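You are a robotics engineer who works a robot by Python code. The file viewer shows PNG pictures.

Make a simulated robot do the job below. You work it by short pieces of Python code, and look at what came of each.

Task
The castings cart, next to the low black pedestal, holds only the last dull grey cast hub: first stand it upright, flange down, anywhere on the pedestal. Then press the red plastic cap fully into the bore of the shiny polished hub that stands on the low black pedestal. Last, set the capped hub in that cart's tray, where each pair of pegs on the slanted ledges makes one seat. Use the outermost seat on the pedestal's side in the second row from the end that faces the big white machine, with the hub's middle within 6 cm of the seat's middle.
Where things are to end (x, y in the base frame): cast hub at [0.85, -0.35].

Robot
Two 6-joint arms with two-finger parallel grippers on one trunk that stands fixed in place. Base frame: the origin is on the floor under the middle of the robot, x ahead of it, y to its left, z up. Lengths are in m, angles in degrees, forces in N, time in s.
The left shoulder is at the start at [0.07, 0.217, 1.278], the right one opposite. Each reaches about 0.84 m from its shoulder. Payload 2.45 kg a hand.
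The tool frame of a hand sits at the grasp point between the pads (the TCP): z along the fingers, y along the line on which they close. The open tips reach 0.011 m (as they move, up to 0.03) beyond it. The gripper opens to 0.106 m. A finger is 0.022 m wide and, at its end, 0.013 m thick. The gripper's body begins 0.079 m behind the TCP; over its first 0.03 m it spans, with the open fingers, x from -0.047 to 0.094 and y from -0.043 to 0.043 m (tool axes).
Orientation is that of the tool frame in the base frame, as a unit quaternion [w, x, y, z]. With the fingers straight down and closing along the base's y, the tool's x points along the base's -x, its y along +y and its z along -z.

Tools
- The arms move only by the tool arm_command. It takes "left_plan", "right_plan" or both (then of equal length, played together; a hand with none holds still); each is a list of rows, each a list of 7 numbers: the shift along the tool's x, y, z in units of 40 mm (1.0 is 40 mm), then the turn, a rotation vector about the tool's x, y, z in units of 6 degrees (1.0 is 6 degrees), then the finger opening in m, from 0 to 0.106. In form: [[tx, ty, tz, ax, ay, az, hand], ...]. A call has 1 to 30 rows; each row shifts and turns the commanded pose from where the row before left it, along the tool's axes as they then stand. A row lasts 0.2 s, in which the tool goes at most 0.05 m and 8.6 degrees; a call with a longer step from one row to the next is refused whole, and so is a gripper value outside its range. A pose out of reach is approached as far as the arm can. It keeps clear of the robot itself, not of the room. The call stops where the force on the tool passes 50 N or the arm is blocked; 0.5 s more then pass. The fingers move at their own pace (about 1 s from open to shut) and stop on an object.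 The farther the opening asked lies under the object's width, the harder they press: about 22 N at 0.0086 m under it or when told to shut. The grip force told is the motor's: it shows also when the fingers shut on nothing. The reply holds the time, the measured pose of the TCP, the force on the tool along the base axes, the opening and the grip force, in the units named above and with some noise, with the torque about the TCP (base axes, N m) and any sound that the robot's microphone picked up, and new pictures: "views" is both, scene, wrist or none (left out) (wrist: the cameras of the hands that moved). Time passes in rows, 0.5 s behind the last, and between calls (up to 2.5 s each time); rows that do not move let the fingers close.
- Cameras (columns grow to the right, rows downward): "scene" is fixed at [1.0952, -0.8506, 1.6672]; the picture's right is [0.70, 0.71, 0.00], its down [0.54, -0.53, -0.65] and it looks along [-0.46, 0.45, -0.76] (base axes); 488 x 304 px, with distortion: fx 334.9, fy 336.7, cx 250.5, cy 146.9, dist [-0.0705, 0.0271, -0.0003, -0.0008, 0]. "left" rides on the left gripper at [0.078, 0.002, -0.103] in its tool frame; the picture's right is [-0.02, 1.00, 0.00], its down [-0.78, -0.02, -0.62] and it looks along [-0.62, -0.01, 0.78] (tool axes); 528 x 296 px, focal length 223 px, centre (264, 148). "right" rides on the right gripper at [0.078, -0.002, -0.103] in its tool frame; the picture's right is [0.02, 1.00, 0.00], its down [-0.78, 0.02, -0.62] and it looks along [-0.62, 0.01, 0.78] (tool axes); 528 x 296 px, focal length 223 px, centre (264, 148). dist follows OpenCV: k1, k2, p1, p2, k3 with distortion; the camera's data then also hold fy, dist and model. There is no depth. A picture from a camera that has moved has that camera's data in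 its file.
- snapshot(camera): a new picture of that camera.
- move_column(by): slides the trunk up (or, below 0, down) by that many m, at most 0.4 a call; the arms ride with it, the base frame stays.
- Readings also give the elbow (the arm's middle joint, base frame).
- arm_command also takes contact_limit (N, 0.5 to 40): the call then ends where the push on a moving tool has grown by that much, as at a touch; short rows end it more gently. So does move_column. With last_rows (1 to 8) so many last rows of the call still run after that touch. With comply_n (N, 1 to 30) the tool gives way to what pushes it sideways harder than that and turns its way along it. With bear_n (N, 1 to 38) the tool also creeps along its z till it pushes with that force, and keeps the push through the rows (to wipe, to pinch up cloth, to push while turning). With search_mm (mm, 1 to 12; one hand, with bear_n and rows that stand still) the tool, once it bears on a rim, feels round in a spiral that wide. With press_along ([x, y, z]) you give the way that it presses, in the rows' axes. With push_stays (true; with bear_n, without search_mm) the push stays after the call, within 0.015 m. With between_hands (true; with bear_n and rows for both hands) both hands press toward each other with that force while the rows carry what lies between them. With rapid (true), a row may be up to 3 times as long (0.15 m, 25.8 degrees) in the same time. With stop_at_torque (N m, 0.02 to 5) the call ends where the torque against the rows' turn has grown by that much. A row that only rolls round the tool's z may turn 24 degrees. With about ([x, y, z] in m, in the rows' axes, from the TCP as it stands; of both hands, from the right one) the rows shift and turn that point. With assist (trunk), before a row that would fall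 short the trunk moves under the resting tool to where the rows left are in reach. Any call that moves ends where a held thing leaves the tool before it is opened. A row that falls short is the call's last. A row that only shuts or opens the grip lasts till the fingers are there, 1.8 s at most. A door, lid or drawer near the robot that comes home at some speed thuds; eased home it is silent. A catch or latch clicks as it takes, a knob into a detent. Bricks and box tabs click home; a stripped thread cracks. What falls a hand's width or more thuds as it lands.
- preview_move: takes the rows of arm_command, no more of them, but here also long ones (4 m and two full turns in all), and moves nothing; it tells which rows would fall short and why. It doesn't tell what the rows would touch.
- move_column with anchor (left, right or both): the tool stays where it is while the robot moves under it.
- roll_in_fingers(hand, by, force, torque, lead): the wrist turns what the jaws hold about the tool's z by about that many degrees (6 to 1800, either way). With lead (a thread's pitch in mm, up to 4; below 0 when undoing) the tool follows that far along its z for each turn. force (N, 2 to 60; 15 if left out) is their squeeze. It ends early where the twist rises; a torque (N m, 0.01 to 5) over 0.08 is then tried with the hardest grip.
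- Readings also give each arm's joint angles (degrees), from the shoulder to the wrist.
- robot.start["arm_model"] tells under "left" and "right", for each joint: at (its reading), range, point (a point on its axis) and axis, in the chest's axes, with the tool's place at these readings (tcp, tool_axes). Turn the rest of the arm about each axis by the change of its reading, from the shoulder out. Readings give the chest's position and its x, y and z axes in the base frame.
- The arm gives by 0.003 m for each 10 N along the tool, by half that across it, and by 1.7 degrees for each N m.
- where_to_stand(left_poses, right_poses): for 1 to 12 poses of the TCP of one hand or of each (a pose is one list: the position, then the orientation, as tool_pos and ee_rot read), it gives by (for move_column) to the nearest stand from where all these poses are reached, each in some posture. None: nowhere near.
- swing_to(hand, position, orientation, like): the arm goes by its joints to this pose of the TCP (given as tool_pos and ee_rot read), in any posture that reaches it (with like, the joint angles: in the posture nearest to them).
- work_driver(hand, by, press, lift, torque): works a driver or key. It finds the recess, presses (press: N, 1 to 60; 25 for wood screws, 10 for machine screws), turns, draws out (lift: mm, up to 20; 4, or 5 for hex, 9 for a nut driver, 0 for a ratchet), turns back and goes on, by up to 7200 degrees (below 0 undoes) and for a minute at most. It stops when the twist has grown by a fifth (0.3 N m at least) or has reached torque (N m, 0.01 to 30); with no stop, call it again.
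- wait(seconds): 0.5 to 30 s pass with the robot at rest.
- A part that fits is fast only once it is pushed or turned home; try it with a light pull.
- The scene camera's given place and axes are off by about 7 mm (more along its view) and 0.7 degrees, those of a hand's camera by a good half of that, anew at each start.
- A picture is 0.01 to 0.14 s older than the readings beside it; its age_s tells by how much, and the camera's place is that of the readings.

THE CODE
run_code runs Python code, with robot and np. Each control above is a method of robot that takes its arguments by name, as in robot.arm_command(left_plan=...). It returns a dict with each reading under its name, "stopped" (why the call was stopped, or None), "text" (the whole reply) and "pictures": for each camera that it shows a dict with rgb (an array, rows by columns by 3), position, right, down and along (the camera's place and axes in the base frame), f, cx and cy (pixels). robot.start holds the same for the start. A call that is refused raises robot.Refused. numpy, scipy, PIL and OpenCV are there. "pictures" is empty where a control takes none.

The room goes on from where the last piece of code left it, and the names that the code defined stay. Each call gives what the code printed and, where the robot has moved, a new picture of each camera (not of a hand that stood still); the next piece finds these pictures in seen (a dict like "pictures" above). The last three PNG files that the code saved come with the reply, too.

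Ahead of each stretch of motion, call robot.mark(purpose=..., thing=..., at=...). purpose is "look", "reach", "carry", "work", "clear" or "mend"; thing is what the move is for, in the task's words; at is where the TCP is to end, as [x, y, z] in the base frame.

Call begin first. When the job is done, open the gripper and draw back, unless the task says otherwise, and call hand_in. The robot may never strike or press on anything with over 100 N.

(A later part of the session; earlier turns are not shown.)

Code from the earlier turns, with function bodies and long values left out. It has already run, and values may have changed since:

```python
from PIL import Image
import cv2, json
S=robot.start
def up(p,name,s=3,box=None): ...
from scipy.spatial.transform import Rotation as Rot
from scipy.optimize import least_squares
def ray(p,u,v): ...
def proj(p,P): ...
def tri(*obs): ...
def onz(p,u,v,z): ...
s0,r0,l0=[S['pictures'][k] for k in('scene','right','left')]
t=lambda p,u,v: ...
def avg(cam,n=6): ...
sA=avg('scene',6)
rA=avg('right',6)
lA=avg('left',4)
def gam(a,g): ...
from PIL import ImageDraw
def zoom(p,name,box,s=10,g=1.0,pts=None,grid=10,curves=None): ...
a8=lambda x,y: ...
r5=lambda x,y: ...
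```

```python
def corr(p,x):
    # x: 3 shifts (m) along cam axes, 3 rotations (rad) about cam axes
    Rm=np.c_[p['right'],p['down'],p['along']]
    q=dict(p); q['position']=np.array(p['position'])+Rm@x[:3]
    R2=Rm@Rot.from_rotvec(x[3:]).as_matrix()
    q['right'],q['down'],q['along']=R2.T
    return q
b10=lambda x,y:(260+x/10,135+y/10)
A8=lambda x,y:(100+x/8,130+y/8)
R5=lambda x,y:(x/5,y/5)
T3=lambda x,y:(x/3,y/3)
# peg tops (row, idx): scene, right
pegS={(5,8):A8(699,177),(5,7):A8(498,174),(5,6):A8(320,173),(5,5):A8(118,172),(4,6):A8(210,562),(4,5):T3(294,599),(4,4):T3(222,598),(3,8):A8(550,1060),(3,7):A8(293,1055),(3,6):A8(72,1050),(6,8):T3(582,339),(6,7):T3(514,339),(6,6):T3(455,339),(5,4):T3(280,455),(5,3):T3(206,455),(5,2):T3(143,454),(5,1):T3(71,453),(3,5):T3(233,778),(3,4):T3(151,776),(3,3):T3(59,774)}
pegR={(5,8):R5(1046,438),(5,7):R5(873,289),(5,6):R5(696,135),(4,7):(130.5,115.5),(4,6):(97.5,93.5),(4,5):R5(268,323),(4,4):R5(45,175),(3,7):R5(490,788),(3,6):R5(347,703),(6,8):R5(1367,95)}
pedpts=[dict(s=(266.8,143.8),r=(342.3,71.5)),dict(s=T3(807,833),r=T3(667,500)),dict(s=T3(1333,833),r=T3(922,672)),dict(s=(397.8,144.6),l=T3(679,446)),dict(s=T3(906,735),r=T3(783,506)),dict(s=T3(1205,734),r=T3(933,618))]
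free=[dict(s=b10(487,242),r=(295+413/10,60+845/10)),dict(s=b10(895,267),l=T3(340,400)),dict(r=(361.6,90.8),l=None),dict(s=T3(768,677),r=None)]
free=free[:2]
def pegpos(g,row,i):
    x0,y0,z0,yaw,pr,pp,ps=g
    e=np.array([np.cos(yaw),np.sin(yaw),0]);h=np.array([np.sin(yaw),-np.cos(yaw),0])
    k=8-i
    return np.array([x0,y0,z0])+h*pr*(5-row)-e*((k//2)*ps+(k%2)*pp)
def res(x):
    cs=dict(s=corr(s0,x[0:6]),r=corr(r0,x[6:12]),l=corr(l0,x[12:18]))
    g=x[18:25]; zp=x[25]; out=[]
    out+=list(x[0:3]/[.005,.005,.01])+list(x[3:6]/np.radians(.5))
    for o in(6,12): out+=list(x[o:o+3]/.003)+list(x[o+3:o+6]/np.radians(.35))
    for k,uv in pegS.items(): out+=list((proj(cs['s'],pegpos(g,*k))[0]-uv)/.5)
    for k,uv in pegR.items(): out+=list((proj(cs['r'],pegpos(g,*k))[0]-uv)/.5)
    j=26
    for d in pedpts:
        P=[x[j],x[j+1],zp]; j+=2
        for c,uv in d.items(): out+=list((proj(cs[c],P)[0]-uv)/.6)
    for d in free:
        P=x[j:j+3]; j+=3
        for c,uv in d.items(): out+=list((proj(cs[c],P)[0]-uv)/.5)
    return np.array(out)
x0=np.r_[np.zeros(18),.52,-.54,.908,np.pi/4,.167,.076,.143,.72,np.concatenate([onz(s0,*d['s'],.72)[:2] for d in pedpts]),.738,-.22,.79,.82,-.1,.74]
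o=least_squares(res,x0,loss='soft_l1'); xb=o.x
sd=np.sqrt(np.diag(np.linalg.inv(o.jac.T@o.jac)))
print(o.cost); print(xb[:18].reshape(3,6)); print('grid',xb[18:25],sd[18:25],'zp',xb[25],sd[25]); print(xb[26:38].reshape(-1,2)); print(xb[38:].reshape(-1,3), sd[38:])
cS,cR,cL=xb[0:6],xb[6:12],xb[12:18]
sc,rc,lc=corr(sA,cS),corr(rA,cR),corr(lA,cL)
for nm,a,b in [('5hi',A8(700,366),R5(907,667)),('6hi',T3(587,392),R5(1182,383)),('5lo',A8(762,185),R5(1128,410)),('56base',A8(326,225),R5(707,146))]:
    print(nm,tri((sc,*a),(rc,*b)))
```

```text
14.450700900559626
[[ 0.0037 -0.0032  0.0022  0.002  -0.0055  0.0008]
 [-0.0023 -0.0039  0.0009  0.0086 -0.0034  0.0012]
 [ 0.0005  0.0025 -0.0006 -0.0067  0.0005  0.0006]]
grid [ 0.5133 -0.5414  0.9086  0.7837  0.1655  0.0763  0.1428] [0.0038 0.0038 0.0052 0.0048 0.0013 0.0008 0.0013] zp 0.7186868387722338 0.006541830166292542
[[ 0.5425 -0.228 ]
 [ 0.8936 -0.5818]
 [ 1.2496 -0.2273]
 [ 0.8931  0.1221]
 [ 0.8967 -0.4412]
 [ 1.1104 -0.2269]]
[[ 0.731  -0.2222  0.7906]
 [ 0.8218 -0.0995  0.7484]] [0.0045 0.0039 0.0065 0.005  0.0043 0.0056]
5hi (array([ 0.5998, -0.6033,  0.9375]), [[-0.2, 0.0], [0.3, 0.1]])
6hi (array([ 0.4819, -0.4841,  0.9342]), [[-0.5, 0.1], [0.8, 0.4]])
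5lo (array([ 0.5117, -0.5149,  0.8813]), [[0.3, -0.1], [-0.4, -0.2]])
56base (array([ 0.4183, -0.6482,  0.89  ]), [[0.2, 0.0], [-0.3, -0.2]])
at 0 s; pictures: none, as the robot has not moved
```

```python
def basis(n):
    n=np.array(n,float)/np.linalg.norm(n); a=np.cross(n,[0,1,0.]) ; a/=np.linalg.norm(a); return a,np.cross(n,a),n
def circ(c,n,r,N=90):
    a,b,n=basis(n); th=np.linspace(0,2*np.pi,N+1)[:,None]
    return np.array(c)+r*(np.cos(th)*a+np.sin(th)*b)
def cdist(p,c,n,r,uvs):
    # signed px distance of picture points from a projected circle
    C=proj(p,circ(c,n,r,240)); out=[]
    for uv in uvs:
        i=np.argmin(((C[:-1]-uv)**2).sum(1)); tt=C[(i+1)%240]-C[(i-1)%240]; tt/=np.linalg.norm(tt)
        d=np.array(uv)-C[i]; out.append(tt[0]*d[1]-tt[1]*d[0])
    return np.array(out)
def cv(p,c,n,r): return proj(p,circ(c,n,r))-0.5
yaw=xb[21]; E=np.array([np.cos(yaw),np.sin(yaw),0]); Hh=np.array([np.sin(yaw),-np.cos(yaw),0]); Z=np.array([0,0,1.])
g=xb[18:25]
c10=lambda x,y:(80+x/10,80+y/10)
topS=[A8(*q) for q in[(350,517),(372,480),(420,457),(490,449),(550,465),(578,500),(560,535),(510,560),(440,570),(380,552)]]
borS=[A8(*q) for q in[(398,513),(420,488),(470,477),(510,484),(523,502),(500,527),(450,537),(412,530)]]
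topR=[c10(*q) for q in[(277,690),(300,620),(360,573),(450,553),(540,570),(600,603),(290,770)]]
flS=[A8(*q) for q in[(302,690),(320,660),(350,640),(668,650),(650,605),(610,578)]]
flbS=[A8(*q) for q in[(310,735),(370,783),(445,798),(540,778),(620,733),(660,690)]]
flR=[c10(*q) for q in[(238,590),(265,495),(340,425),(440,385),(540,382),(640,405),(245,660),(275,740)]]
flbR=[c10(*q) for q in[(262,480),(335,408),(440,368),(640,383)]]
bbS=[A8(*q) for q in[(362,680),(400,705),(450,712),(520,698),(570,672),(592,640)]]
bbR=[c10(*q) for q in[(340,550),(400,490),(510,460),(600,478),(660,515)]]
def resh(x):
    c=x[:3]; sl=x[3]; n=-Hh*np.sin(sl)+Z*np.cos(sl); rf,tf,rb,rt,H,ri=x[4:]
    o=[cdist(sc,c+n*H,n,rt,topS),cdist(sc,c+n*H,n,ri,borS),cdist(rc,c+n*H,n,rt,topR),cdist(sc,c+n*tf,n,rf,flS),cdist(sc,c,n,rf,flbS),cdist(rc,c+n*tf,n,rf,flR),cdist(rc,c,n,rf,flbR),cdist(sc,c+n*tf,n,rb,bbS),cdist(rc,c+n*tf,n,rb,bbR)]
    return np.concatenate(o)
o=least_squares(resh,[.645,-.725,.91,.43,.06,.012,.037,.035,.07,.018],x_scale=.01,diff_step=1e-3); xh=o.x
print(xh,np.degrees(xh[3]),np.std(o.fun))
c=xh[:3]; sl=xh[3]; n=-Hh*np.sin(sl)+Z*np.cos(sl); rf,tf,rb,rt,H,ri=xh[4:]
cs=lambda p:[cv(p,c,n,rf),cv(p,c+n*tf,n,rf),cv(p,c+n*tf,n,rb),cv(p,c+n*H,n,rt),cv(p,c+n*H,n,ri)]
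zoom(sc,'a.png',(125,175,200,245),12,1.0,curves=cs(sc),grid=0)
zoom(rc,'b.png',(90,100,170,180),10,1.5,curves=cs(rc),grid=0)
print('pegs4',pegpos(g,4,7),pegpos(g,4,8),'pegs5',pegpos(g,5,7),pegpos(g,5,8))
mid=(pegpos(g,4,7)+pegpos(g,4,8))/2; U=Hh*np.cos(sl)+Z*np.sin(sl)
print('hub rel pegtops mid',(c-mid)@E,(c-mid)@U,(c-mid)@n)
# polished hub and cap
C10=lambda x,y:(295+x/10,60+y/10)
ptS=[b10(*q) for q in[(388,240),(410,187),(480,160),(550,185),(587,250),(560,300),(500,320),(420,295)]]
pbS=[b10(*q) for q in[(423,237),(445,203),(480,196),(530,212),(551,250),(535,280),(495,289),(445,272)]]
ptR=[C10(*q) for q in[(297,865),(330,800),(430,757),(500,778),(525,825),(490,895),(390,935),(320,910)]]
pbR=[C10(*q) for q in[(338,855),(365,810),(430,789),(475,803),(489,830),(400,900),(350,888)]]
pfS=[b10(*q) for q in[(298,335),(320,275),(375,230),(600,275),(634,350)]]
pfbS=[b10(*q) for q in[(320,415),(390,465),(480,483),(570,468),(620,420)]]
pfR=[C10(*q) for q in[(172,750),(200,825),(280,875),(552,700),(535,775)]]
pfbR=[C10(*q) for q in[(215,645),(300,592),(420,572),(510,610)]]
def resp(x):
    c=np.r_[x[:2],xb[25]]; rf,tf,rt,H,ri=x[2:]
    return np.concatenate([cdist(sc,c+Z*H,Z,rt,ptS),cdist(sc,c+Z*H,Z,ri,pbS),cdist(rc,c+Z*H,Z,rt,ptR),cdist(rc,c+Z*H,Z,ri,pbR),cdist(sc,c+Z*tf,Z,rf,pfS),cdist(sc,c,Z,rf,pfbS),cdist(rc,c+Z*tf,Z,rf,pfR),cdist(rc,c,Z,rf,pfbR)])
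o=least_squares(resp,[.731,-.222,.058,.01,.033,.07,.02],x_scale=.01,diff_step=1e-3); xp=o.x; print('polished',xp,np.std(o.fun))
cp=np.r_[xp[:2],xb[25]]
zoom(sc,'c.png',(280,140,370,195),14,.8,curves=[cv(sc,cp,Z,xp[2]),cv(sc,cp+Z*xp[3],Z,xp[2]),cv(sc,cp+Z*xp[5],Z,xp[4]),cv(sc,cp+Z*xp[5],Z,xp[6]),cv(sc,xb[41:44],Z,.026)],grid=0)
```

```text
[ 0.6366 -0.7202  0.9169  0.4384  0.0551  0.0122  0.0362  0.0332  0.0656  0.0182] 25.11571746134885 0.8176080575158853
pegs4 [ 0.576  -0.7125  0.9086] [ 0.6301 -0.6586  0.9086] pegs5 [ 0.4592 -0.5953  0.9086] [ 0.5133 -0.5414  0.9086]
hub rel pegtops mid -0.0007057717472872546 0.047228583862352125 -0.012979144356354255
polished [ 0.7315 -0.2223  0.0551  0.0194  0.0329  0.0726  0.0211] 0.5977989467244834
at 0 s; pictures: a.png, b.png, c.png
```

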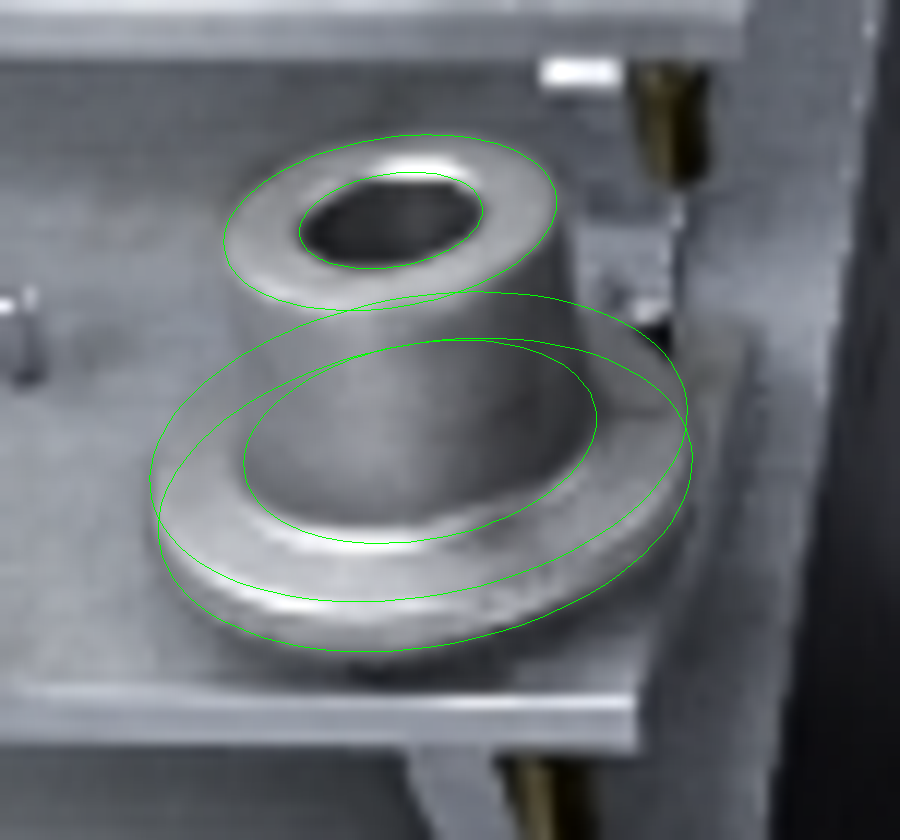

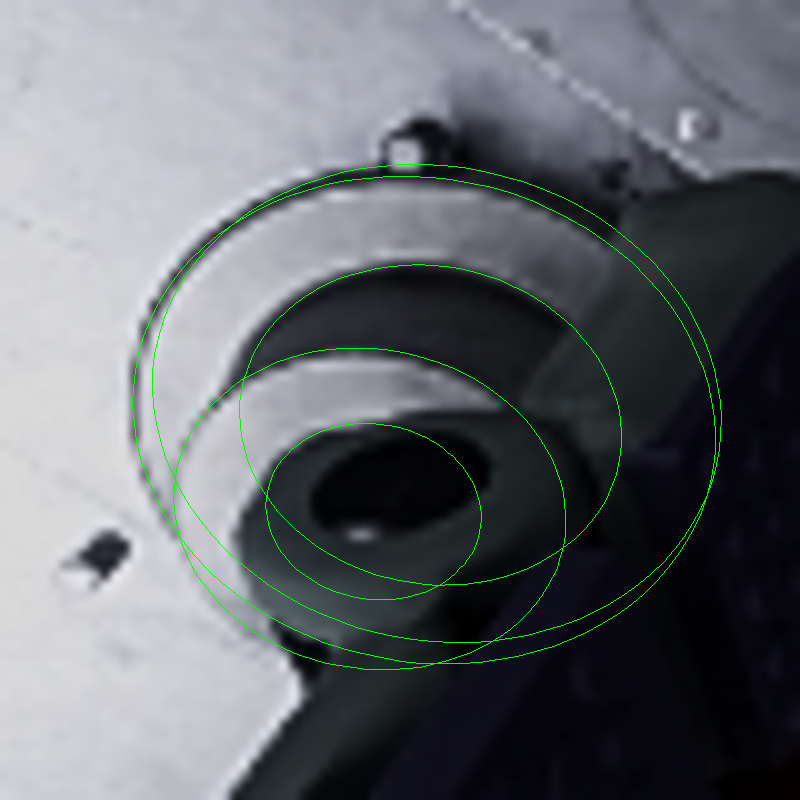

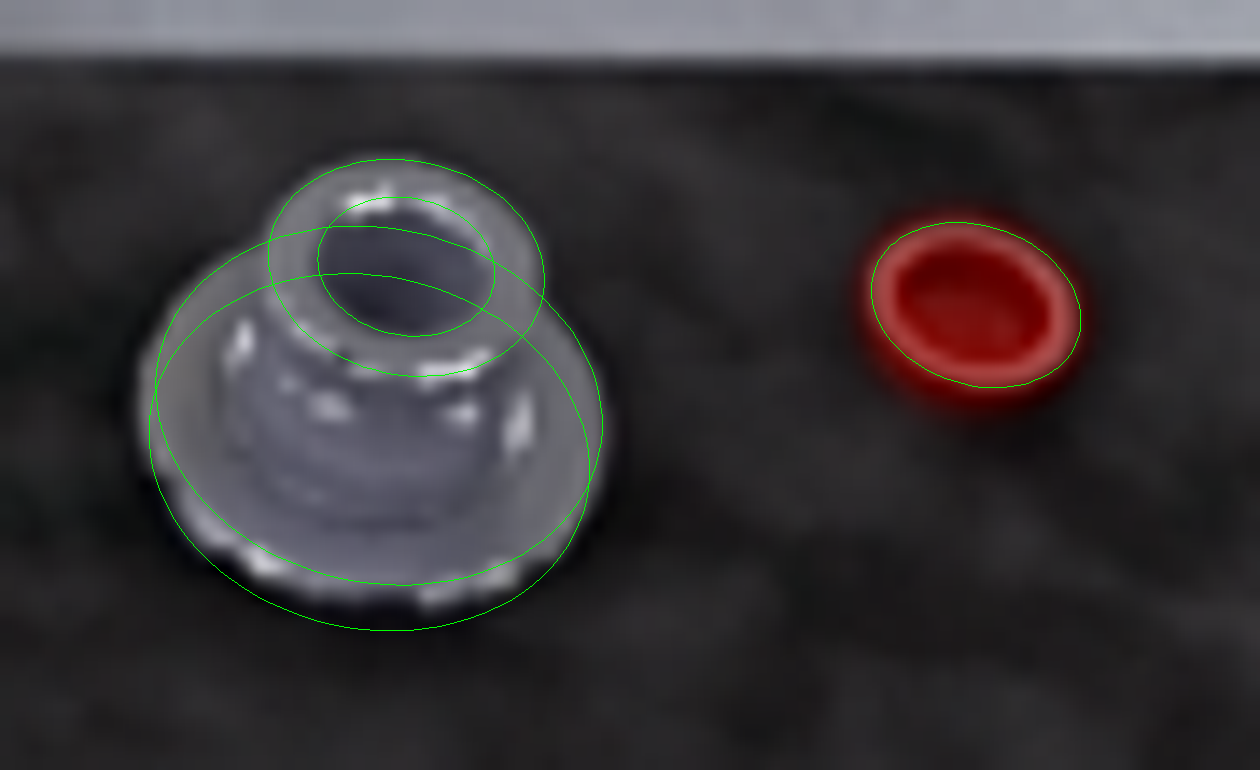

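```python
zoom(sc,'a.png',(160,70,240,190),10,.9)
zoom(rc,'b.png',(160,0,340,150),8,.8)
AM=S['arm_model']
def fk(q,hand='right',chest=None,all_=False):
    m=AM[hand]; T=np.eye(4); pts=[]
    for i in range(7):
        p=np.array(m['point'][i]); pts.append(T[:3,:3]@p+T[:3,3])
        a=np.array(m['axis'][i])
        if np.linalg.norm(a)<.5: continue
        Ri=Rot.from_rotvec(a/np.linalg.norm(a)*np.radians(q[i]-m['at'][i])).as_matrix()
        Ti=np.eye(4); Ti[:3,:3]=Ri; Ti[:3,3]=p-Ri@p; T=T@Ti
    P=T[:3,:3]@np.array(m['tcp'])+T[:3,3]; Rt=T[:3,:3]@np.array(m['tool_axes']).T
    c=np.array([0.0043,-0.0017,1.2767]) if chest is None else np.array(chest)
    if all_: return P+c,Rt,np.array(pts)+c
    return P+c,Rt
print(fk(S['right_joint angles'],all_=True)); print(fk(S['left_joint angles'],'left'))
def ik(P,Rm,q0,cz,hand='right'):
    idx=[0,1,3,4,5,6]; rg=np.array(AM[hand]['range'])[idx]
    def f(x):
        q=np.zeros(7); q[idx]=x; p,r=fk(q,hand,[.0043,-.0017,cz])
        return np.r_[(p-P)*1000,Rot.from_matrix(r@Rm.T).as_rotvec()*300]
    o=least_squares(f,np.clip(np.array(q0,float)[idx],rg[:,0]+.01,rg[:,1]-.01),bounds=(rg[:,0],rg[:,1]),max_nfev=60)
    q=np.zeros(7); q[idx]=o.x; return q,np.linalg.norm(o.fun)
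def toolR(az,tilt,flip=False):
    az,tilt=np.radians([az,tilt]); d=np.array([np.cos(az),np.sin(az),0])
    z=d*np.sin(tilt)-Z*np.cos(tilt); y=np.cross(Z,d)
    if flip: y=-y
    return np.c_[np.cross(y,z),y,z]
print(toolR(0,0),toolR(0,60))
```

```text
(array([ 0.4175, -0.4344,  1.217 ]), array([[-1.    ,  0.0007,  0.0067],
       [ 0.0007,  1.    ,  0.0002],
       [-0.0067,  0.0002, -1.    ]]), array([[ 0.0702, -0.148 ,  1.2775],
       [ 0.0702, -0.217 ,  1.2776],
       [ 0.0685, -0.2915,  1.3268],
       [ 0.0938, -0.4653,  1.4427],
       [ 0.2007, -0.4718,  1.4509],
       [ 0.416 , -0.4344,  1.434 ],
       [ 0.4164, -0.4344,  1.379 ]]))
(array([0.639 , 0.2164, 1.0271]), array([[-1.    ,  0.001 ,  0.0066],
       [ 0.001 ,  1.    ,  0.0005],
       [-0.0066,  0.0005, -1.    ]]))
[[-1.  0.  0.]
 [ 0.  1.  0.]
 [ 0.  0. -1.]] [[-0.5    0.     0.866]
 [ 0.     1.     0.   ]
 [-0.866  0.    -0.5  ]]
at 0 s; pictures: a.png, b.png
```

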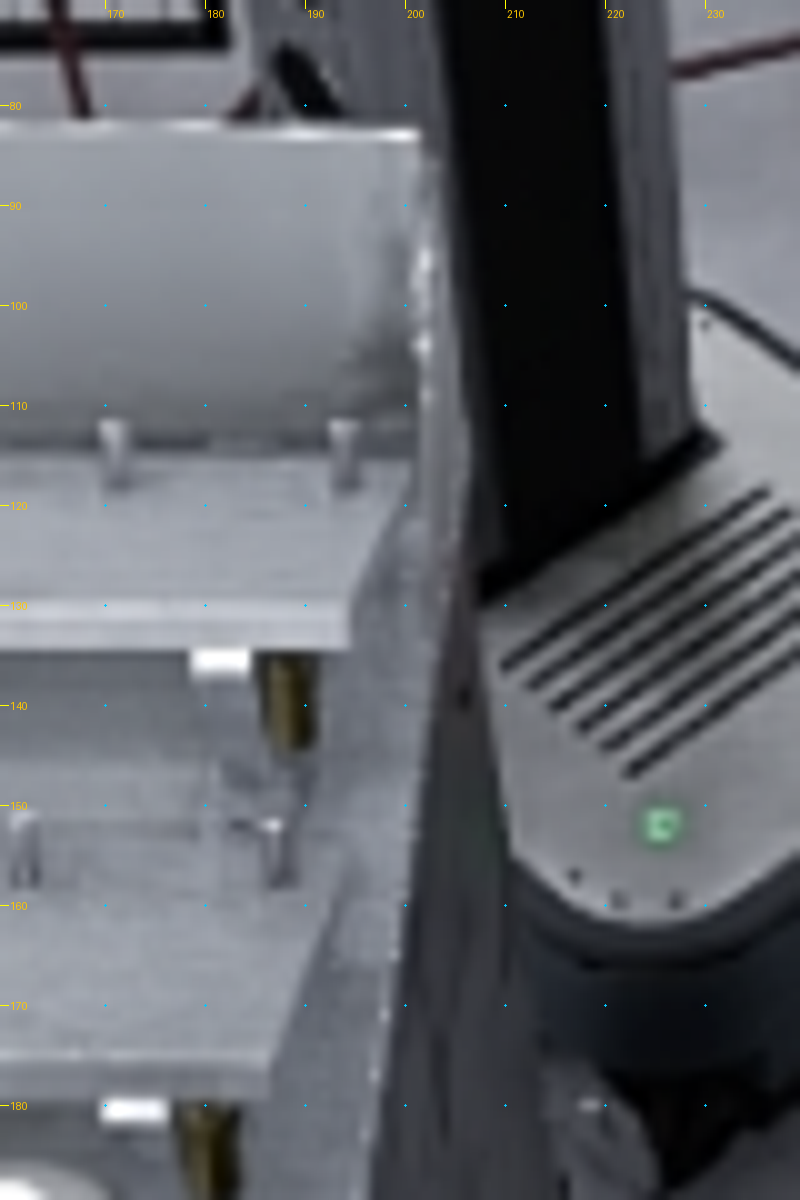

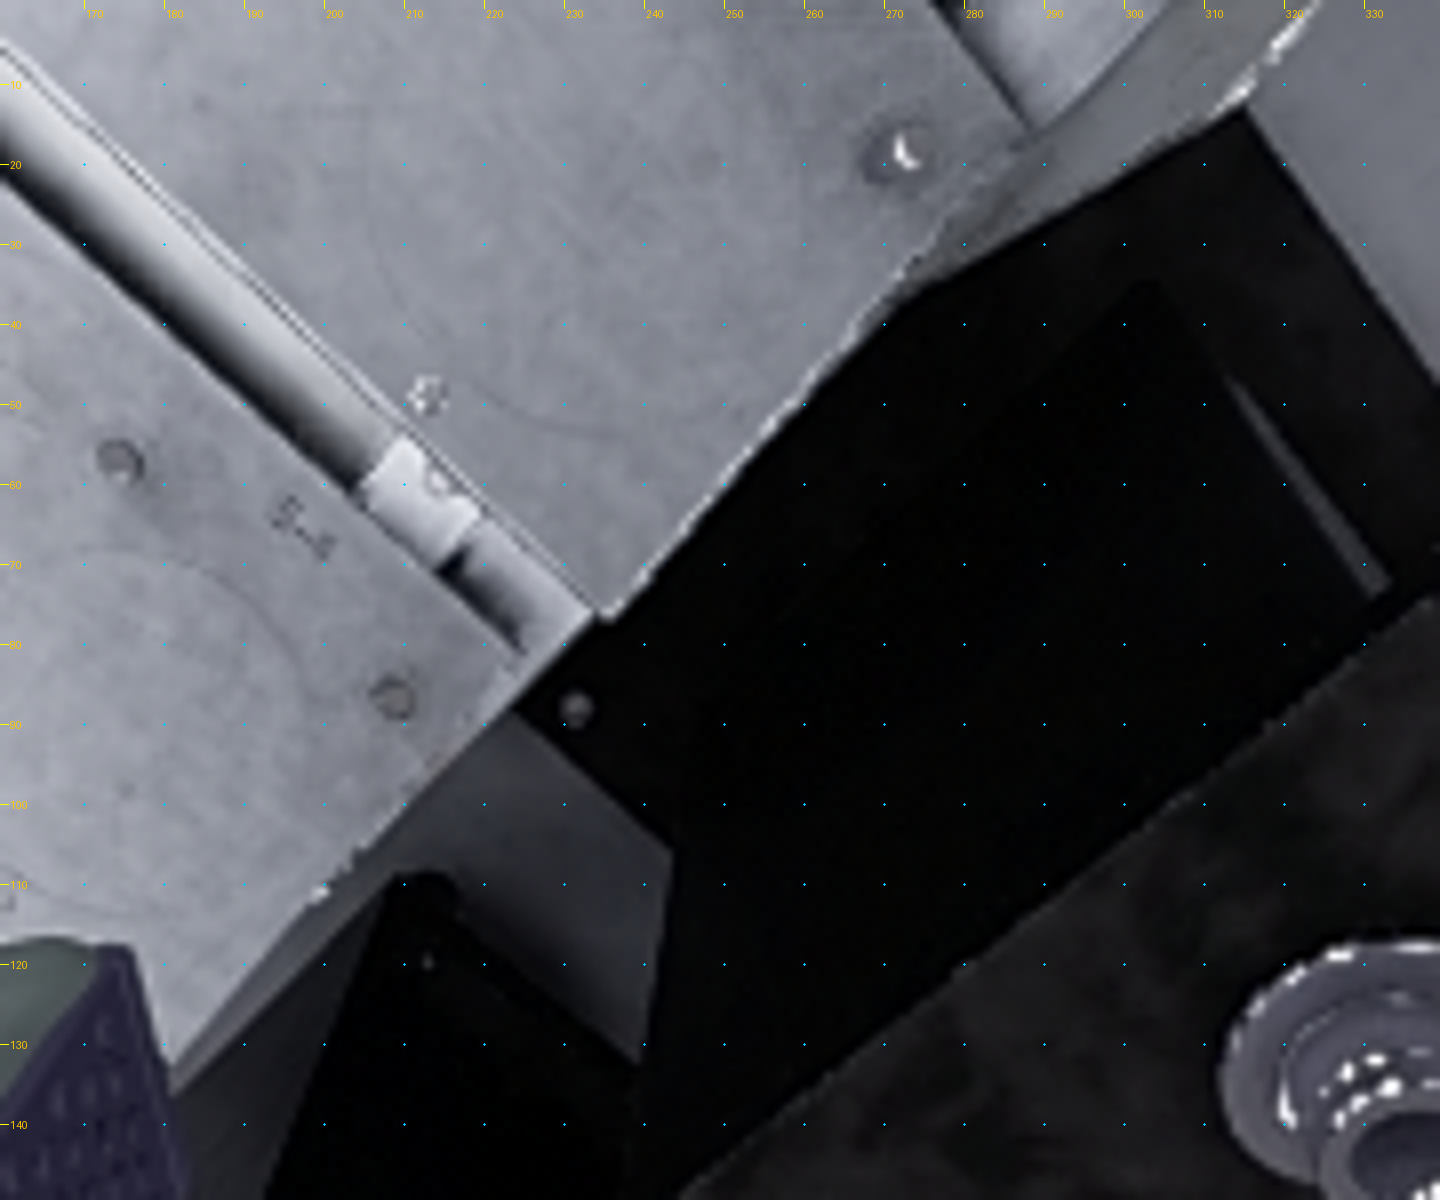

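```python
def onplane(p,u,v,P0,N):
    o,d=ray(p,u,v); return o+d*((np.array(P0)-o)@N)/(d@N)
P58=pegpos(g,5,8)
def cart(P): P=np.array(P); return np.array([(P-P58)@E,(P-P58)@Hh,P[2]])
for eo in(.018,.025,.035):
    print(eo,[cart(onplane(sc,u,v,P58+E*eo,E)) for u,v in[(202,83.3),(205,125),(199,170),(184,300)]])
    print('   r',[cart(onplane(rc,u,v,P58+E*eo,E)) for u,v in[(325,0),(315.5,12.5),(273,37),(224,88.5),(182,136)]])
def Rq(q): return Rot.from_quat([q[1],q[2],q[3],q[0]]).as_matrix()
def qR(Rm): x,y,z,w=Rot.from_matrix(Rm).as_quat(); return [w,x,y,z]
Rt=Rq(S['right_ee_rot']); Pt=np.array(S['right_tool_pos'])
for nm,cam in(('nom',r0),('cor',rc)):
  for (a,b) in[((528,355),(1075,365)),((549,445),(1043,452)),((500,530),(1100,540)),((460,435),(1143,448))]:
    A=Rt.T@(onplane(cam,a[0]/3,a[1]/3,Pt-Rt[:,1]*.053,Rt[:,1])-Pt); B=Rt.T@(onplane(cam,b[0]/3,b[1]/3,Pt+Rt[:,1]*.053,Rt[:,1])-Pt); print(nm,A,B)
print(robot.where_to_stand(right_poses=[[.85,-.35,.775]+qR(toolR(-10,55,True))]))
```

```text
0.018 [array([ 0.018 , -0.2683,  0.949 ]), array([ 0.018 , -0.2154,  0.8022]), array([ 0.018 , -0.0186,  0.797 ]), array([0.018 , 0.3739, 0.764 ])]
   r [array([ 0.018 , -0.2295,  0.9913]), array([ 0.018 , -0.2128,  1.0035]), array([ 0.018 , -0.1476,  0.9132]), array([ 0.018 , -0.0248,  0.9218]), array([0.018 , 0.0949, 0.9559])]
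0.025 [array([ 0.025 , -0.2334,  0.977 ]), array([ 0.025 , -0.1826,  0.8359]), array([0.025 , 0.0065, 0.8309]), array([0.025 , 0.3837, 0.7992])]
   r [array([ 0.025 , -0.2331,  0.9583]), array([ 0.025 , -0.2147,  0.9718]), array([ 0.025 , -0.1429,  0.8723]), array([ 0.025 , -0.0075,  0.8817]), array([0.025 , 0.1245, 0.9193])]
0.035 [array([ 0.035 , -0.1836,  1.017 ]), array([ 0.035 , -0.1358,  0.8841]), array([0.035 , 0.0424, 0.8794]), array([0.035 , 0.3977, 0.8495])]
   r [array([ 0.035 , -0.2382,  0.9113]), array([ 0.035 , -0.2174,  0.9265]), array([ 0.035 , -0.1361,  0.8138]), array([0.035 , 0.0172, 0.8245]), array([0.035 , 0.1667, 0.8671])]
nom [ 0.0084 -0.053   0.0133] [0.0137 0.053  0.0045]
nom [-0.0137 -0.053   0.0122] [-0.0084  0.053   0.0058]
nom [-0.0103 -0.053  -0.017 ] [-0.004   0.053  -0.0235]
nom [ 0.0129 -0.053  -0.0187] [ 0.0166  0.053  -0.024 ]
cor [ 0.0158 -0.053   0.0106] [0.0136 0.053  0.0139]
cor [-0.005  -0.053   0.0095] [-0.0098  0.053   0.0156]
cor [-0.0022 -0.053  -0.018 ] [-0.0053  0.053  -0.0154]
cor [ 0.0197 -0.053  -0.0196] [ 0.0165  0.053  -0.0162]
{'stopped': None, 'text': 'by: None', 'by': None, 'pictures': {}}
at 0 s; pictures: scene
```

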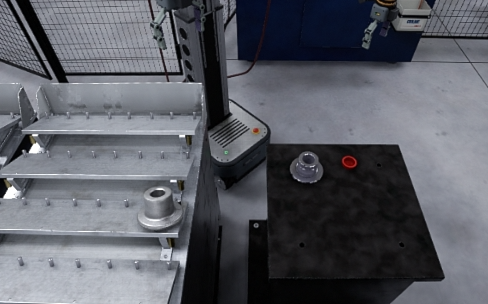

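```python
import itertools,time
m=AM['right']; AX=[np.array(a)/max(np.linalg.norm(a),1e-9) for a in m['axis']]; PT=[np.array(p) for p in m['point']]; AT=np.array(m['at']); RG=np.array(m['range'])
def rot(a,t):
    K=np.array([[0,-a[2],a[1]],[a[2],0,-a[0]],[-a[1],a[0],0]]); return np.eye(3)+np.sin(t)*K+(1-np.cos(t))*K@K
def sub1(a,u,v):
    u=u-a*(a@u); v=v-a*(a@v); return np.arctan2(a@np.cross(u,v),u@v)
def sub2(a1,a2,u,v):
    # rot(a1,t1) rot(a2,t2) u = v
    c=a1@a2; al=(c*(a2@u)-a1@v)/(c*c-1); be=(c*(a1@v)-a2@u)/(c*c-1); x=np.cross(a1,a2)
    g2=(u@u-al*al-be*be-2*al*be*c)/(x@x)
    if g2<0: return []
    out=[]
    for s in(1,-1):
        z=al*a1+be*a2+s*np.sqrt(g2)*x; out.append((-sub1(a1,v,z),sub1(a2,u,z)))
    return out
TA=np.array(m['tool_axes']).T; W0=PT[5]; SH=PT[1]; wt=TA.T@(W0-np.array(m['tcp']))
CHXY=np.array([.0043,-.0017])
wrap=lambda x:(x+180)%360-180
def ika(P,Rm,cz,lim=True):
    ch=np.r_[CHXY,cz]; W=np.array(P)-ch+Rm@wt; d=np.linalg.norm(W-SH); a=AX[3]
    u=W0-PT[3]; v=SH-PT[3]; up_=u-a*(a@u); vp=v-a*(a@v); dp2=d*d-(a@(u-v))**2
    cs=(up_@up_+vp@vp-dp2)/(2*np.linalg.norm(up_)*np.linalg.norm(vp))
    if abs(cs)>1: return []
    out=[]
    for s in(1,-1):
        t4=sub1(a,u,v)+s*np.arccos(cs); R4=rot(a,t4); w=PT[3]+R4@u-SH
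        for t1,t2 in sub2(AX[0],AX[1],w,W-SH):
            R123=rot(AX[0],t1)@rot(AX[1],t2)@R4; Rw=R123.T@Rm@TA.T
            for t5,t6 in sub2(AX[4],AX[5],AX[6],Rw@AX[6]):
                R7=(rot(AX[4],t5)@rot(AX[5],t6)).T@Rw; t7=sub1(AX[6],AX[5],R7@AX[5])
                q=wrap(AT+np.degrees([t1,t2,0,t4,t5,t6,t7]))
                if not lim or (np.all(q>=RG[:,0]-1e-6) and np.all(q<=RG[:,1]+1e-6)): out.append(q)
    return out
print(ika(*fk(S['right_joint angles']),1.2767))
def show(nm,P,Rm,czs):
    for cz in czs:
        W=np.array(P)+Rm@wt; d=np.linalg.norm(W-np.r_[CHXY,cz]-SH)
        print(nm,'cz',cz,'d %.3f'%d,[ (np.round(q).astype(int).tolist(),np.round(fk(q,'right',np.r_[CHXY,cz],True)[2][3],2).tolist()) for q in ika(P,Rm,cz)])
for fl in(False,True):
    print('flip',fl)
    show('cast',[.618,-.702,.962],toolR(-45,70,fl),[1.2767,1.2,1.1])
    show('put',[.82,-.345,.78],toolR(-10,45,fl),[1.05,1.0,.95])
    show('cap',[.822,-.1,.745],toolR(9,50,fl),[1.05,1.0,.95])
    show('bore',[.7315,-.222,.81],toolR(0,50,fl),[1.1,1.0,.95])
    show('hub',[.7315,-.222,.775],toolR(0,20,fl),[1.2,1.1,1.0])
    show('seat',[.50,-.585,.96],toolR(-45,45,fl),[1.2767,1.2,1.1])
```

```text
[array([  1.9001, 123.4012,   0.    , 101.7994, 123.2012, -85.2001,   9.8987])]
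flip False
cast cz 1.2767 d 0.581 [([24, 41, 0, 53, -15, -26, 57], [0.19, -0.41, 1.09])]
cast cz 1.2 d 0.553 [([22, 48, 0, 66, -2, -37, 49], [0.17, -0.44, 1.03])]
cast cz 1.1 d 0.532 [([27, 55, 0, 74, 9, -48, 42], [0.17, -0.46, 0.96]), ([-45, 125, 0, 74, 24, -29, 126], [0.21, -0.46, 1.2]), ([-45, 125, 0, 74, -156, 29, -54], [0.21, -0.46, 1.2])]
put cz 1.05 d 0.618 [([66, 10, 0, 25, 3, -46, 2], [0.35, -0.27, 0.96])]
put cz 1.0 d 0.611 [([66, 10, 0, 33, 3, -55, 2], [0.35, -0.27, 0.91])]
put cz 0.95 d 0.607 [([69, 10, 0, 37, 3, -61, 2], [0.35, -0.27, 0.87])]
cap cz 1.05 d 0.617 [([60, -9, 0, 26, -3, -37, -2], [0.34, -0.17, 0.93])]
cap cz 1.0 d 0.606 [([59, -9, 0, 38, -3, -47, -2], [0.34, -0.17, 0.87])]
cap cz 0.95 d 0.598 [([61, -9, 0, 43, -3, -54, -2], [0.34, -0.17, 0.83])]
bore cz 1.1 d 0.518 [([32, 1, 0, 79, 1, -61, 0], [0.25, -0.22, 0.86])]
bore cz 1.0 d 0.498 [([40, 1, 0, 85, 1, -75, 0], [0.28, -0.22, 0.79])]
bore cz 0.95 d 0.495 [([45, 1, 0, 86, 1, -81, 0], [0.3, -0.22, 0.76])]
hub cz 1.2 d 0.628 []
hub cz 1.1 d 0.600 [([56, 0, 0, 42, 0, -79, 0], [0.33, -0.22, 0.96])]
hub cz 1.0 d 0.588 [([62, 1, 0, 50, 0, -92, 0], [0.35, -0.22, 0.89])]
seat cz 1.2767 d 0.444 [([-15, 73, 0, 100, 28, -57, 72], [0.08, -0.5, 1.19]), ([-40, 107, 0, 100, 33, -41, 107], [0.15, -0.5, 1.33]), ([-40, 107, 0, 100, -147, 41, -73], [0.15, -0.5, 1.33])]
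seat cz 1.2 d 0.422 []
seat cz 1.1 d 0.413 []
flip True
cast cz 1.2767 d 0.581 [([24, 41, 0, 53, -15, -26, -123], [0.19, -0.41, 1.09])]
cast cz 1.2 d 0.553 [([22, 48, 0, 66, -2, -37, -131], [0.17, -0.44, 1.03])]
cast cz 1.1 d 0.532 [([27, 55, 0, 74, 9, -48, -138], [0.17, -0.46, 0.96]), ([-45, 125, 0, 74, 24, -29, -54], [0.21, -0.46, 1.2]), ([-45, 125, 0, 74, -156, 29, 126], [0.21, -0.46, 1.2])]
put cz 1.05 d 0.618 []
put cz 1.0 d 0.611 []
put cz 0.95 d 0.607 []
cap cz 1.05 d 0.617 []
cap cz 1.0 d 0.606 []
cap cz 0.95 d 0.598 []
bore cz 1.1 d 0.518 []
bore cz 1.0 d 0.498 []
bore cz 0.95 d 0.495 []
hub cz 1.2 d 0.628 []
hub cz 1.1 d 0.600 []
hub cz 1.0 d 0.588 []
seat cz 1.2767 d 0.444 [([-15, 73, 0, 100, 28, -57, -108], [0.08, -0.5, 1.19]), ([-40, 107, 0, 100, 33, -41, -73], [0.15, -0.5, 1.33]), ([-40, 107, 0, 100, -147, 41, 107], [0.15, -0.5, 1.33])]
seat cz 1.2 d 0.422 []
seat cz 1.1 d 0.413 []
at 0 s; pictures: none, as the robot has not moved
```

```python
CORN=P58+E*.027+Hh*(-.24); CORN[2]=.98
def segd(P,a,b):
    t=np.clip((P-a)@(b-a)/((b-a)@(b-a)),0,1); return np.linalg.norm(P-a-t*(b-a))
WALL=[CORN-E*t for t in np.arange(0,.5,.02)]+[CORN-Z*t for t in(.03,.06,.09)]+[CORN+Hh*t-Z*t*1.0 for t in(.03,.06)]
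def armclear(q,cz):
    P,Rm,pts=fk(q,'right',np.r_[CHXY,cz],True)
    return min(min(segd(w,pts[i],pts[j]) for i,j in((1,3),(3,4),(4,5))) for w in WALL)
def low(P,Rm,cz):
    s=[q for q in ika(P,Rm,cz,False) if 2<=q[3]<=144 and abs(q[1])<95 and abs(q[4])<90 ]
    s=[q for q in s if q[3]>11]
    return s[0] if s else None
def sh(nm,P,Rm,cz):
    q=low(P,Rm,cz); d=np.linalg.norm(np.array(P)+Rm@wt-np.r_[CHXY,cz]-SH)
    print(nm,cz,'d %.3f'%d,None if q is None else (np.round(q).astype(int).tolist(),round(armclear(q,cz),3)))
for az in(-35,-25,-20,0,5,10):
    sh('put az%d'%az,[.825,-.335,.78],toolR(az,50,True),1.02)
for az in(-15,-10,-5,25,30):
    sh('cap az%d'%az,[.81,-.1,.752],toolR(az,52,True),1.0)
for az in(-20,-15,-10,10,15,20):
    sh('bore az%d'%az,[.72,-.222,.82],toolR(az,52,True),1.05)
for az in(-30,-20,-10,10,20):
    sh('hub az%d'%az,[.73,-.222,.78],toolR(az,25,True),1.05)
```

```text
put az-35 1.02 d 0.627 None
put az-25 1.02 d 0.614 ([65, 5, 0, 30, -19, -49, -152], np.float64(0.11))
put az-20 1.02 d 0.610 ([62, 6, 0, 34, -12, -49, -160], np.float64(0.103))
put az0 1.02 d 0.609 ([61, 12, 0, 35, 16, -48, 167], np.float64(0.07))
put az5 1.02 d 0.612 ([63, 13, 0, 32, 23, -48, 158], np.float64(0.063))
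put az10 1.02 d 0.617 ([66, 14, 0, 26, 29, -48, 149], np.float64(0.057))
cap az-15 1.0 d 0.608 ([59, -16, 0, 36, -37, -51, -143], np.float64(0.218))
cap az-10 1.0 d 0.601 ([56, -15, 0, 41, -30, -51, -152], np.float64(0.215))
cap az-5 1.0 d 0.596 ([54, -14, 0, 45, -24, -50, -161], np.float64(0.211))
cap az25 1.0 d 0.598 ([56, -5, 0, 44, 19, -52, 153], np.float64(0.164))
cap az30 1.0 d 0.604 ([58, -3, 0, 39, 26, -53, 145], np.float64(0.154))
bore az-20 1.05 d 0.502 ([34, -9, 0, 84, -26, -69, -160], np.float64(0.189))
bore az-15 1.05 d 0.496 ([34, -6, 0, 85, -19, -69, -165], np.float64(0.177))
bore az-10 1.05 d 0.492 ([33, -4, 0, 87, -13, -69, -170], np.float64(0.164))
bore az10 1.05 d 0.492 ([33, 6, 0, 87, 14, -68, 170], np.float64(0.109))
bore az15 1.05 d 0.497 ([34, 8, 0, 85, 21, -69, 165], np.float64(0.096))
bore az20 1.05 d 0.503 ([35, 10, 0, 83, 27, -69, 160], np.float64(0.084))
hub az-30 1.05 d 0.587 ([56, -4, 0, 50, -16, -86, -148], np.float64(0.16))
hub az-20 1.05 d 0.579 ([54, -3, 0, 54, -11, -85, -159], np.float64(0.152))
hub az-10 1.05 d 0.574 ([53, -1, 0, 56, -5, -85, -170], np.float64(0.143))
hub az10 1.05 d 0.575 ([53, 2, 0, 56, 6, -85, 169], np.float64(0.122))
hub az20 1.05 d 0.580 ([54, 4, 0, 54, 12, -85, 159], np.float64(0.113))
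at 0 s; pictures: none, as the robot has not moved
```

```python
SL=np.radians(25); N=-Hh*np.sin(SL)+Z*np.cos(SL); U=Hh*np.cos(SL)+Z*np.sin(SL)
def seatmid(row): return (pegpos(g,row,7)+pegpos(g,row,8))/2-N*.0205
CH=seatmid(4)+U*.0472; print('cast base',CH)
def ledge_d(P,row):
    r=np.atleast_2d(P)-seatmid(row); L=np.c_[r@E,r@U,r@N]
    lo=np.array([-.5,-.028,-.012]); hi=np.array([.058,.108,0])
    dd=np.maximum(lo-L,L-hi); return np.linalg.norm(np.maximum(dd,0),axis=1)+np.minimum(dd.max(1),0)
for P in([.5998,-.6033,.9375],[.5117,-.5149,.8813]):
    r=np.array(P)-seatmid(5); print(r@E,r@U,r@N)
def boxpts(x0,x1,y0,y1,z0,z1,n=9):
    G=np.array(list(itertools.product(np.linspace(x0,x1,n),np.linspace(y0,y1,n),np.linspace(z0,z1,n)))); return G
BODY=np.r_[boxpts(-.047,.094,-.043,.043,-.109,-.079),boxpts(-.052,.1,-.048,.048,-.25,-.109,15)]
def gripR(n,ref,alpha,beta):
    # tool leans by alpha from -n; hand comes from direction ref turned by beta about n; camera on top
    w=ref-n*(ref@n); w/=np.linalg.norm(w); w=Rot.from_rotvec(n*np.radians(beta)).apply(w)
    a=np.radians(alpha); z=-(n*np.cos(a)+w*np.sin(a)); x=n*np.sin(a)-w*np.cos(a)
    return np.c_[x,np.cross(z,x),z]
for al in(35,40,45,50):
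  for be in(0,-20,-35,-45,-55):
    Rm=gripR(N,-U,al,be); P=CH+N*.053-Rm[:,2]*.006
    B=P+BODY@Rm.T; c=min(ledge_d(B,5).min(),ledge_d(B,6).min())
    Rp=toolR(-22,al,True); Pp=np.array([.85,-.35,.724+.053])-Rp[:,2]*.006
    dput=np.linalg.norm((Pp+Rp@wt-np.r_[CHXY,1.0]-SH))
    print(al,be,'clear %.3f'%c,'put short %.3f'%(dput-.617),end=' '); sh('',P,Rm,1.18)
zoom(sc,'a.png',(350,0,410,60),14,.8,grid=0)
```

```text
cast base [ 0.6394 -0.722   0.91  ]
0.05574366124261515 0.1072987192527198 0.0023263148168256773
0.055743528971808995 -0.029563741880918166 0.004136489511689844
35 0 clear 0.026 put short 0.051  1.18 d 0.557 ([30, 49, 0, 64, 12, -48, -146], np.float64(0.047))
35 -20 clear 0.026 put short 0.051  1.18 d 0.569 ([38, 42, 0, 59, -6, -57, -125], np.float64(0.044))
35 -35 clear 0.026 put short 0.051  1.18 d 0.586 ([46, 37, 0, 50, -17, -62, -112], np.float64(0.057))
35 -45 clear 0.026 put short 0.051  1.18 d 0.602 ([54, 34, 0, 41, -24, -64, -102], np.float64(0.076))
35 -55 clear 0.026 put short 0.051  1.18 d 0.619 ([66, 31, 0, 24, -33, -63, -91], np.float64(0.116))
40 0 clear 0.018 put short 0.037  1.18 d 0.552 ([26, 49, 0, 66, 7, -43, -139], np.float64(0.038))
40 -20 clear 0.018 put short 0.037  1.18 d 0.565 ([35, 41, 0, 61, -12, -54, -120], np.float64(0.033))
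40 -35 clear 0.018 put short 0.037  1.18 d 0.585 ([45, 36, 0, 51, -24, -60, -107], np.float64(0.047))
40 -45 clear 0.018 put short 0.037  1.18 d 0.602 ([53, 32, 0, 41, -31, -63, -98], np.float64(0.069))
40 -55 clear 0.018 put short 0.037  1.18 d 0.621 ([67, 30, 0, 19, -42, -62, -85], np.float64(0.118))
45 0 clear 0.010 put short 0.024  1.18 d 0.549 ([23, 49, 0, 67, 0, -39, -132], np.float64(0.029))
45 -20 clear 0.010 put short 0.024  1.18 d 0.564 ([33, 40, 0, 61, -19, -51, -114], np.float64(0.023))
45 -35 clear 0.010 put short 0.024  1.18 d 0.586 ([43, 34, 0, 51, -31, -59, -102], np.float64(0.038))
45 -45 clear 0.010 put short 0.024  1.18 d 0.604 ([53, 31, 0, 39, -39, -62, -93], np.float64(0.063))
45 -55 clear 0.010 put short 0.024  1.18 d 0.625 None
50 0 clear 0.002 put short 0.013  1.18 d 0.549 ([21, 48, 0, 67, -9, -35, -124], np.float64(0.019))
50 -20 clear 0.002 put short 0.013  1.18 d 0.565 ([32, 39, 0, 61, -28, -49, -108], np.float64(0.013))
50 -35 clear 0.002 put short 0.013  1.18 d 0.588 ([43, 33, 0, 49, -39, -57, -97], np.float64(0.031))
50 -45 clear 0.002 put short 0.013  1.18 d 0.608 ([53, 29, 0, 36, -47, -60, -87], np.float64(0.059))
50 -55 clear 0.002 put short 0.013  1.18 d 0.631 None
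at 0 s; pictures: a.png
```

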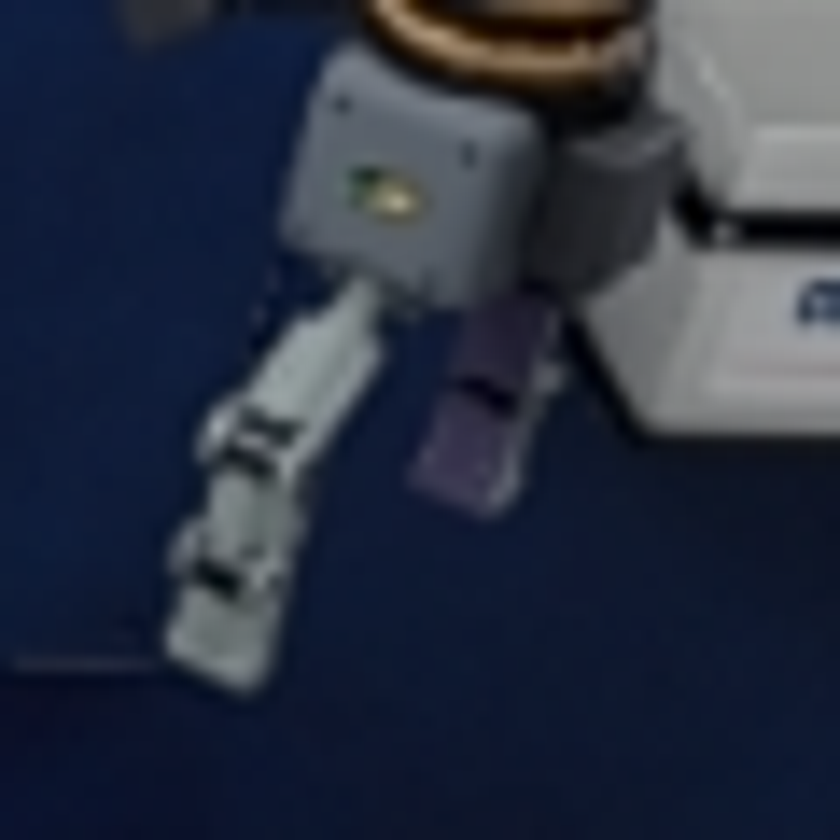

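```python
def armpts(q,cz):
    P,Rm,pts=fk(q,'right',np.r_[CHXY,cz],True)
    ua=(pts[2]-pts[1])/np.linalg.norm(pts[2]-pts[1]); fa=(pts[5]-pts[4])/np.linalg.norm(pts[5]-pts[4])
    return P,Rm,[pts[1],pts[1]+ua*.27,pts[3],pts[5]-fa*.29,pts[5],P-Rm[:,2]*.11]
def armclear(q,cz):
    P,Rm,L=armpts(q,cz)
    return min(min(segd(w,L[i],L[i+1]) for i in range(len(L)-1)) for w in WALL)
Rg=gripR(N,-U,45,0); Pg=CH+N*.053-Rg[:,2]*.006
for be in(0,-15,15):
  Rg=gripR(N,-U,45,be); Pg=CH+N*.053-Rg[:,2]*.006
  for cz in(1.2767,1.31,1.34):
    sh('grip %d'%be,Pg,Rg,cz); sh('   pre',Pg-Rg[:,2]*.07+Z*.06,Rg,cz)
Rg=gripR(N,-U,45,0); Pg=CH+N*.053-Rg[:,2]*.006
Ppre=Pg-Rg[:,2]*.07+Z*.06
q0=np.array(S['right_joint angles']); q1=low(Ppre,Rg,1.2767)
for s in np.linspace(0,1,11):
    q=q0+(q1-q0)*s; P,Rm,L=armpts(q,1.2767); print(round(s,1),P,Rm[:,2],L[2],round(armclear(q,1.2767),3))
print(robot.where_to_stand(right_poses=[list(Pg)+qR(Rg),list(Ppre)+qR(Rg)]))
```

```text
grip 0 1.2767 d 0.583 ([24, 41, 0, 52, -15, -26, -123], np.float64(0.076))
   pre 1.2767 d 0.491 ([3, 59, 0, 87, -2, -47, -112], np.float64(0.133))
grip 0 1.31 d 0.597 ([27, 38, 0, 44, -25, -20, -116], np.float64(0.097))
   pre 1.31 d 0.502 ([3, 54, 0, 83, -7, -44, -112], np.float64(0.14))
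grip 0 1.34 d 0.612 ([32, 36, 0, 32, -44, -14, -101], np.float64(0.119))
   pre 1.34 d 0.515 ([4, 50, 0, 80, -12, -40, -111], np.float64(0.147))
grip -15 1.2767 d 0.591 ([31, 36, 0, 48, -30, -36, -105], np.float64(0.076))
   pre 1.2767 d 0.504 ([15, 45, 0, 83, -14, -59, -110], np.float64(0.099))
grip -15 1.31 d 0.605 ([34, 34, 0, 38, -40, -30, -97], np.float64(0.101))
   pre 1.31 d 0.515 ([14, 42, 0, 79, -18, -56, -107], np.float64(0.116))
grip -15 1.34 d 0.619 ([41, 31, 0, 23, -58, -24, -82], np.float64(0.132))
   pre 1.34 d 0.527 ([14, 40, 0, 76, -22, -52, -105], np.float64(0.13))
grip 15 1.2767 d 0.584 ([22, 46, 0, 51, 16, -16, -159], np.float64(0.084))
   pre 1.2767 d 0.494 ([-11, 75, 0, 86, 6, -30, -109], np.float64(0.181))
grip 15 1.31 d 0.599 ([25, 42, 0, 43, 18, -10, -165], np.float64(0.103))
   pre 1.31 d 0.505 ([-7, 66, 0, 83, 3, -28, -116], np.float64(0.173))
grip 15 1.34 d 0.613 ([31, 39, 0, 31, 51, -3, 157], np.float64(0.125))
   pre 1.34 d 0.517 ([-4, 60, 0, 79, -1, -26, -119], np.float64(0.172))
0.0 [ 0.4175 -0.4344  1.217 ] [ 0.0067  0.0002 -1.    ] [ 0.0938 -0.4653  1.4427] 0.36
0.1 [ 0.444  -0.476   1.1985] [ 0.1226 -0.0894 -0.9884] [ 0.0946 -0.4822  1.4137] 0.352
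0.2 [ 0.4687 -0.5154  1.1812] [ 0.2298 -0.1789 -0.9567] [ 0.0956 -0.4957  1.3831] 0.345
0.3 [ 0.4907 -0.5519  1.1647] [ 0.325  -0.2668 -0.9073] [ 0.0968 -0.5057  1.3511] 0.34
0.4 [ 0.5098 -0.5845  1.1486] [ 0.4065 -0.3513 -0.8435] [ 0.0981 -0.512   1.3182] 0.335
0.5 [ 0.5257 -0.6125  1.1326] [ 0.4738 -0.4301 -0.7685] [ 0.0995 -0.5146  1.2848] 0.308
0.6 [ 0.5388 -0.635   1.1163] [ 0.5278 -0.5011 -0.6858] [ 0.101  -0.5133  1.2514] 0.272
0.7 [ 0.5495 -0.6511  1.0994] [ 0.5708 -0.5619 -0.5988] [ 0.1027 -0.5083  1.2182] 0.236
0.8 [ 0.5583 -0.6602  1.0818] [ 0.6055 -0.6105 -0.5105] [ 0.1044 -0.4996  1.1859] 0.2
0.9 [ 0.5659 -0.6618  1.0634] [ 0.6353 -0.6455 -0.424 ] [ 0.1061 -0.4873  1.1548] 0.166
1.0 [ 0.5731 -0.6555  1.0441] [ 0.6634 -0.6656 -0.342 ] [ 0.1079 -0.4716  1.1252] 0.133
{'stopped': None, 'text': 'by: -0.2', 'by': -0.2, 'pictures': {}}
at 0 s; pictures: scene
```

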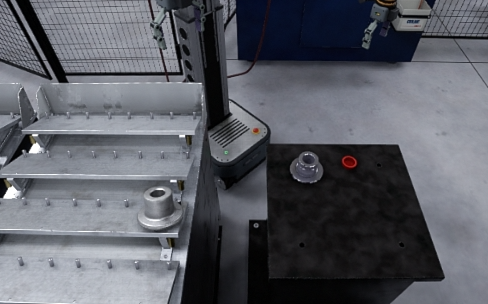

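```python
for nm,P,Rm in[('grip',Pg,Rg),('pre',Ppre,Rg),('grip unfl',Pg,Rg@np.diag([-1,-1,1])),('pre unfl',Ppre,Rg@np.diag([-1,-1,1])),('put',[.822,-.34,.78],toolR(-22,45,True)),('put2',[.81,-.34,.78],toolR(-22,45,True)),('cap',[.81,-.1,.752],toolR(-10,50,True))]:
    print(nm,robot.where_to_stand(right_poses=[list(map(float,P))+list(map(float,qR(Rm)))])['text'])
def rows_between(P0,R0,P1,R1,n,w):
    rv=Rot.from_matrix(R0.T@R1).as_rotvec()/n; out=[]; Rm=R0.copy()
    for i in range(n):
        out.append(list(Rm.T@(np.array(P1)-P0)/n/.04)+list(np.degrees(rv)/6)+[w]); Rm=Rm@Rot.from_rotvec(rv).as_matrix()
    return [[float(x) for x in r] for r in out]
r=robot.preview_move(right_plan=rows_between(Pt,Rt,Ppre,Rg,20,.106)+rows_between(Ppre,Rg,Pg,Rg,4,.106)); print(r['text'])
```

```text
grip by: -0.2
pre by: 0.0
grip unfl by: -0.2
pre unfl by: 0.0
put by: None
put2 by: None
cap by: None
right hand would fall short: row 22, 23, 24 (row 22: joint 1 at its end (1 is at the shoulder); short by 0.003 m and 0.0 degrees; another posture of the arm reaches the last pose; with assist the robot looks for a place from which the rows are in reach)
at 0 s; pictures: scene
```

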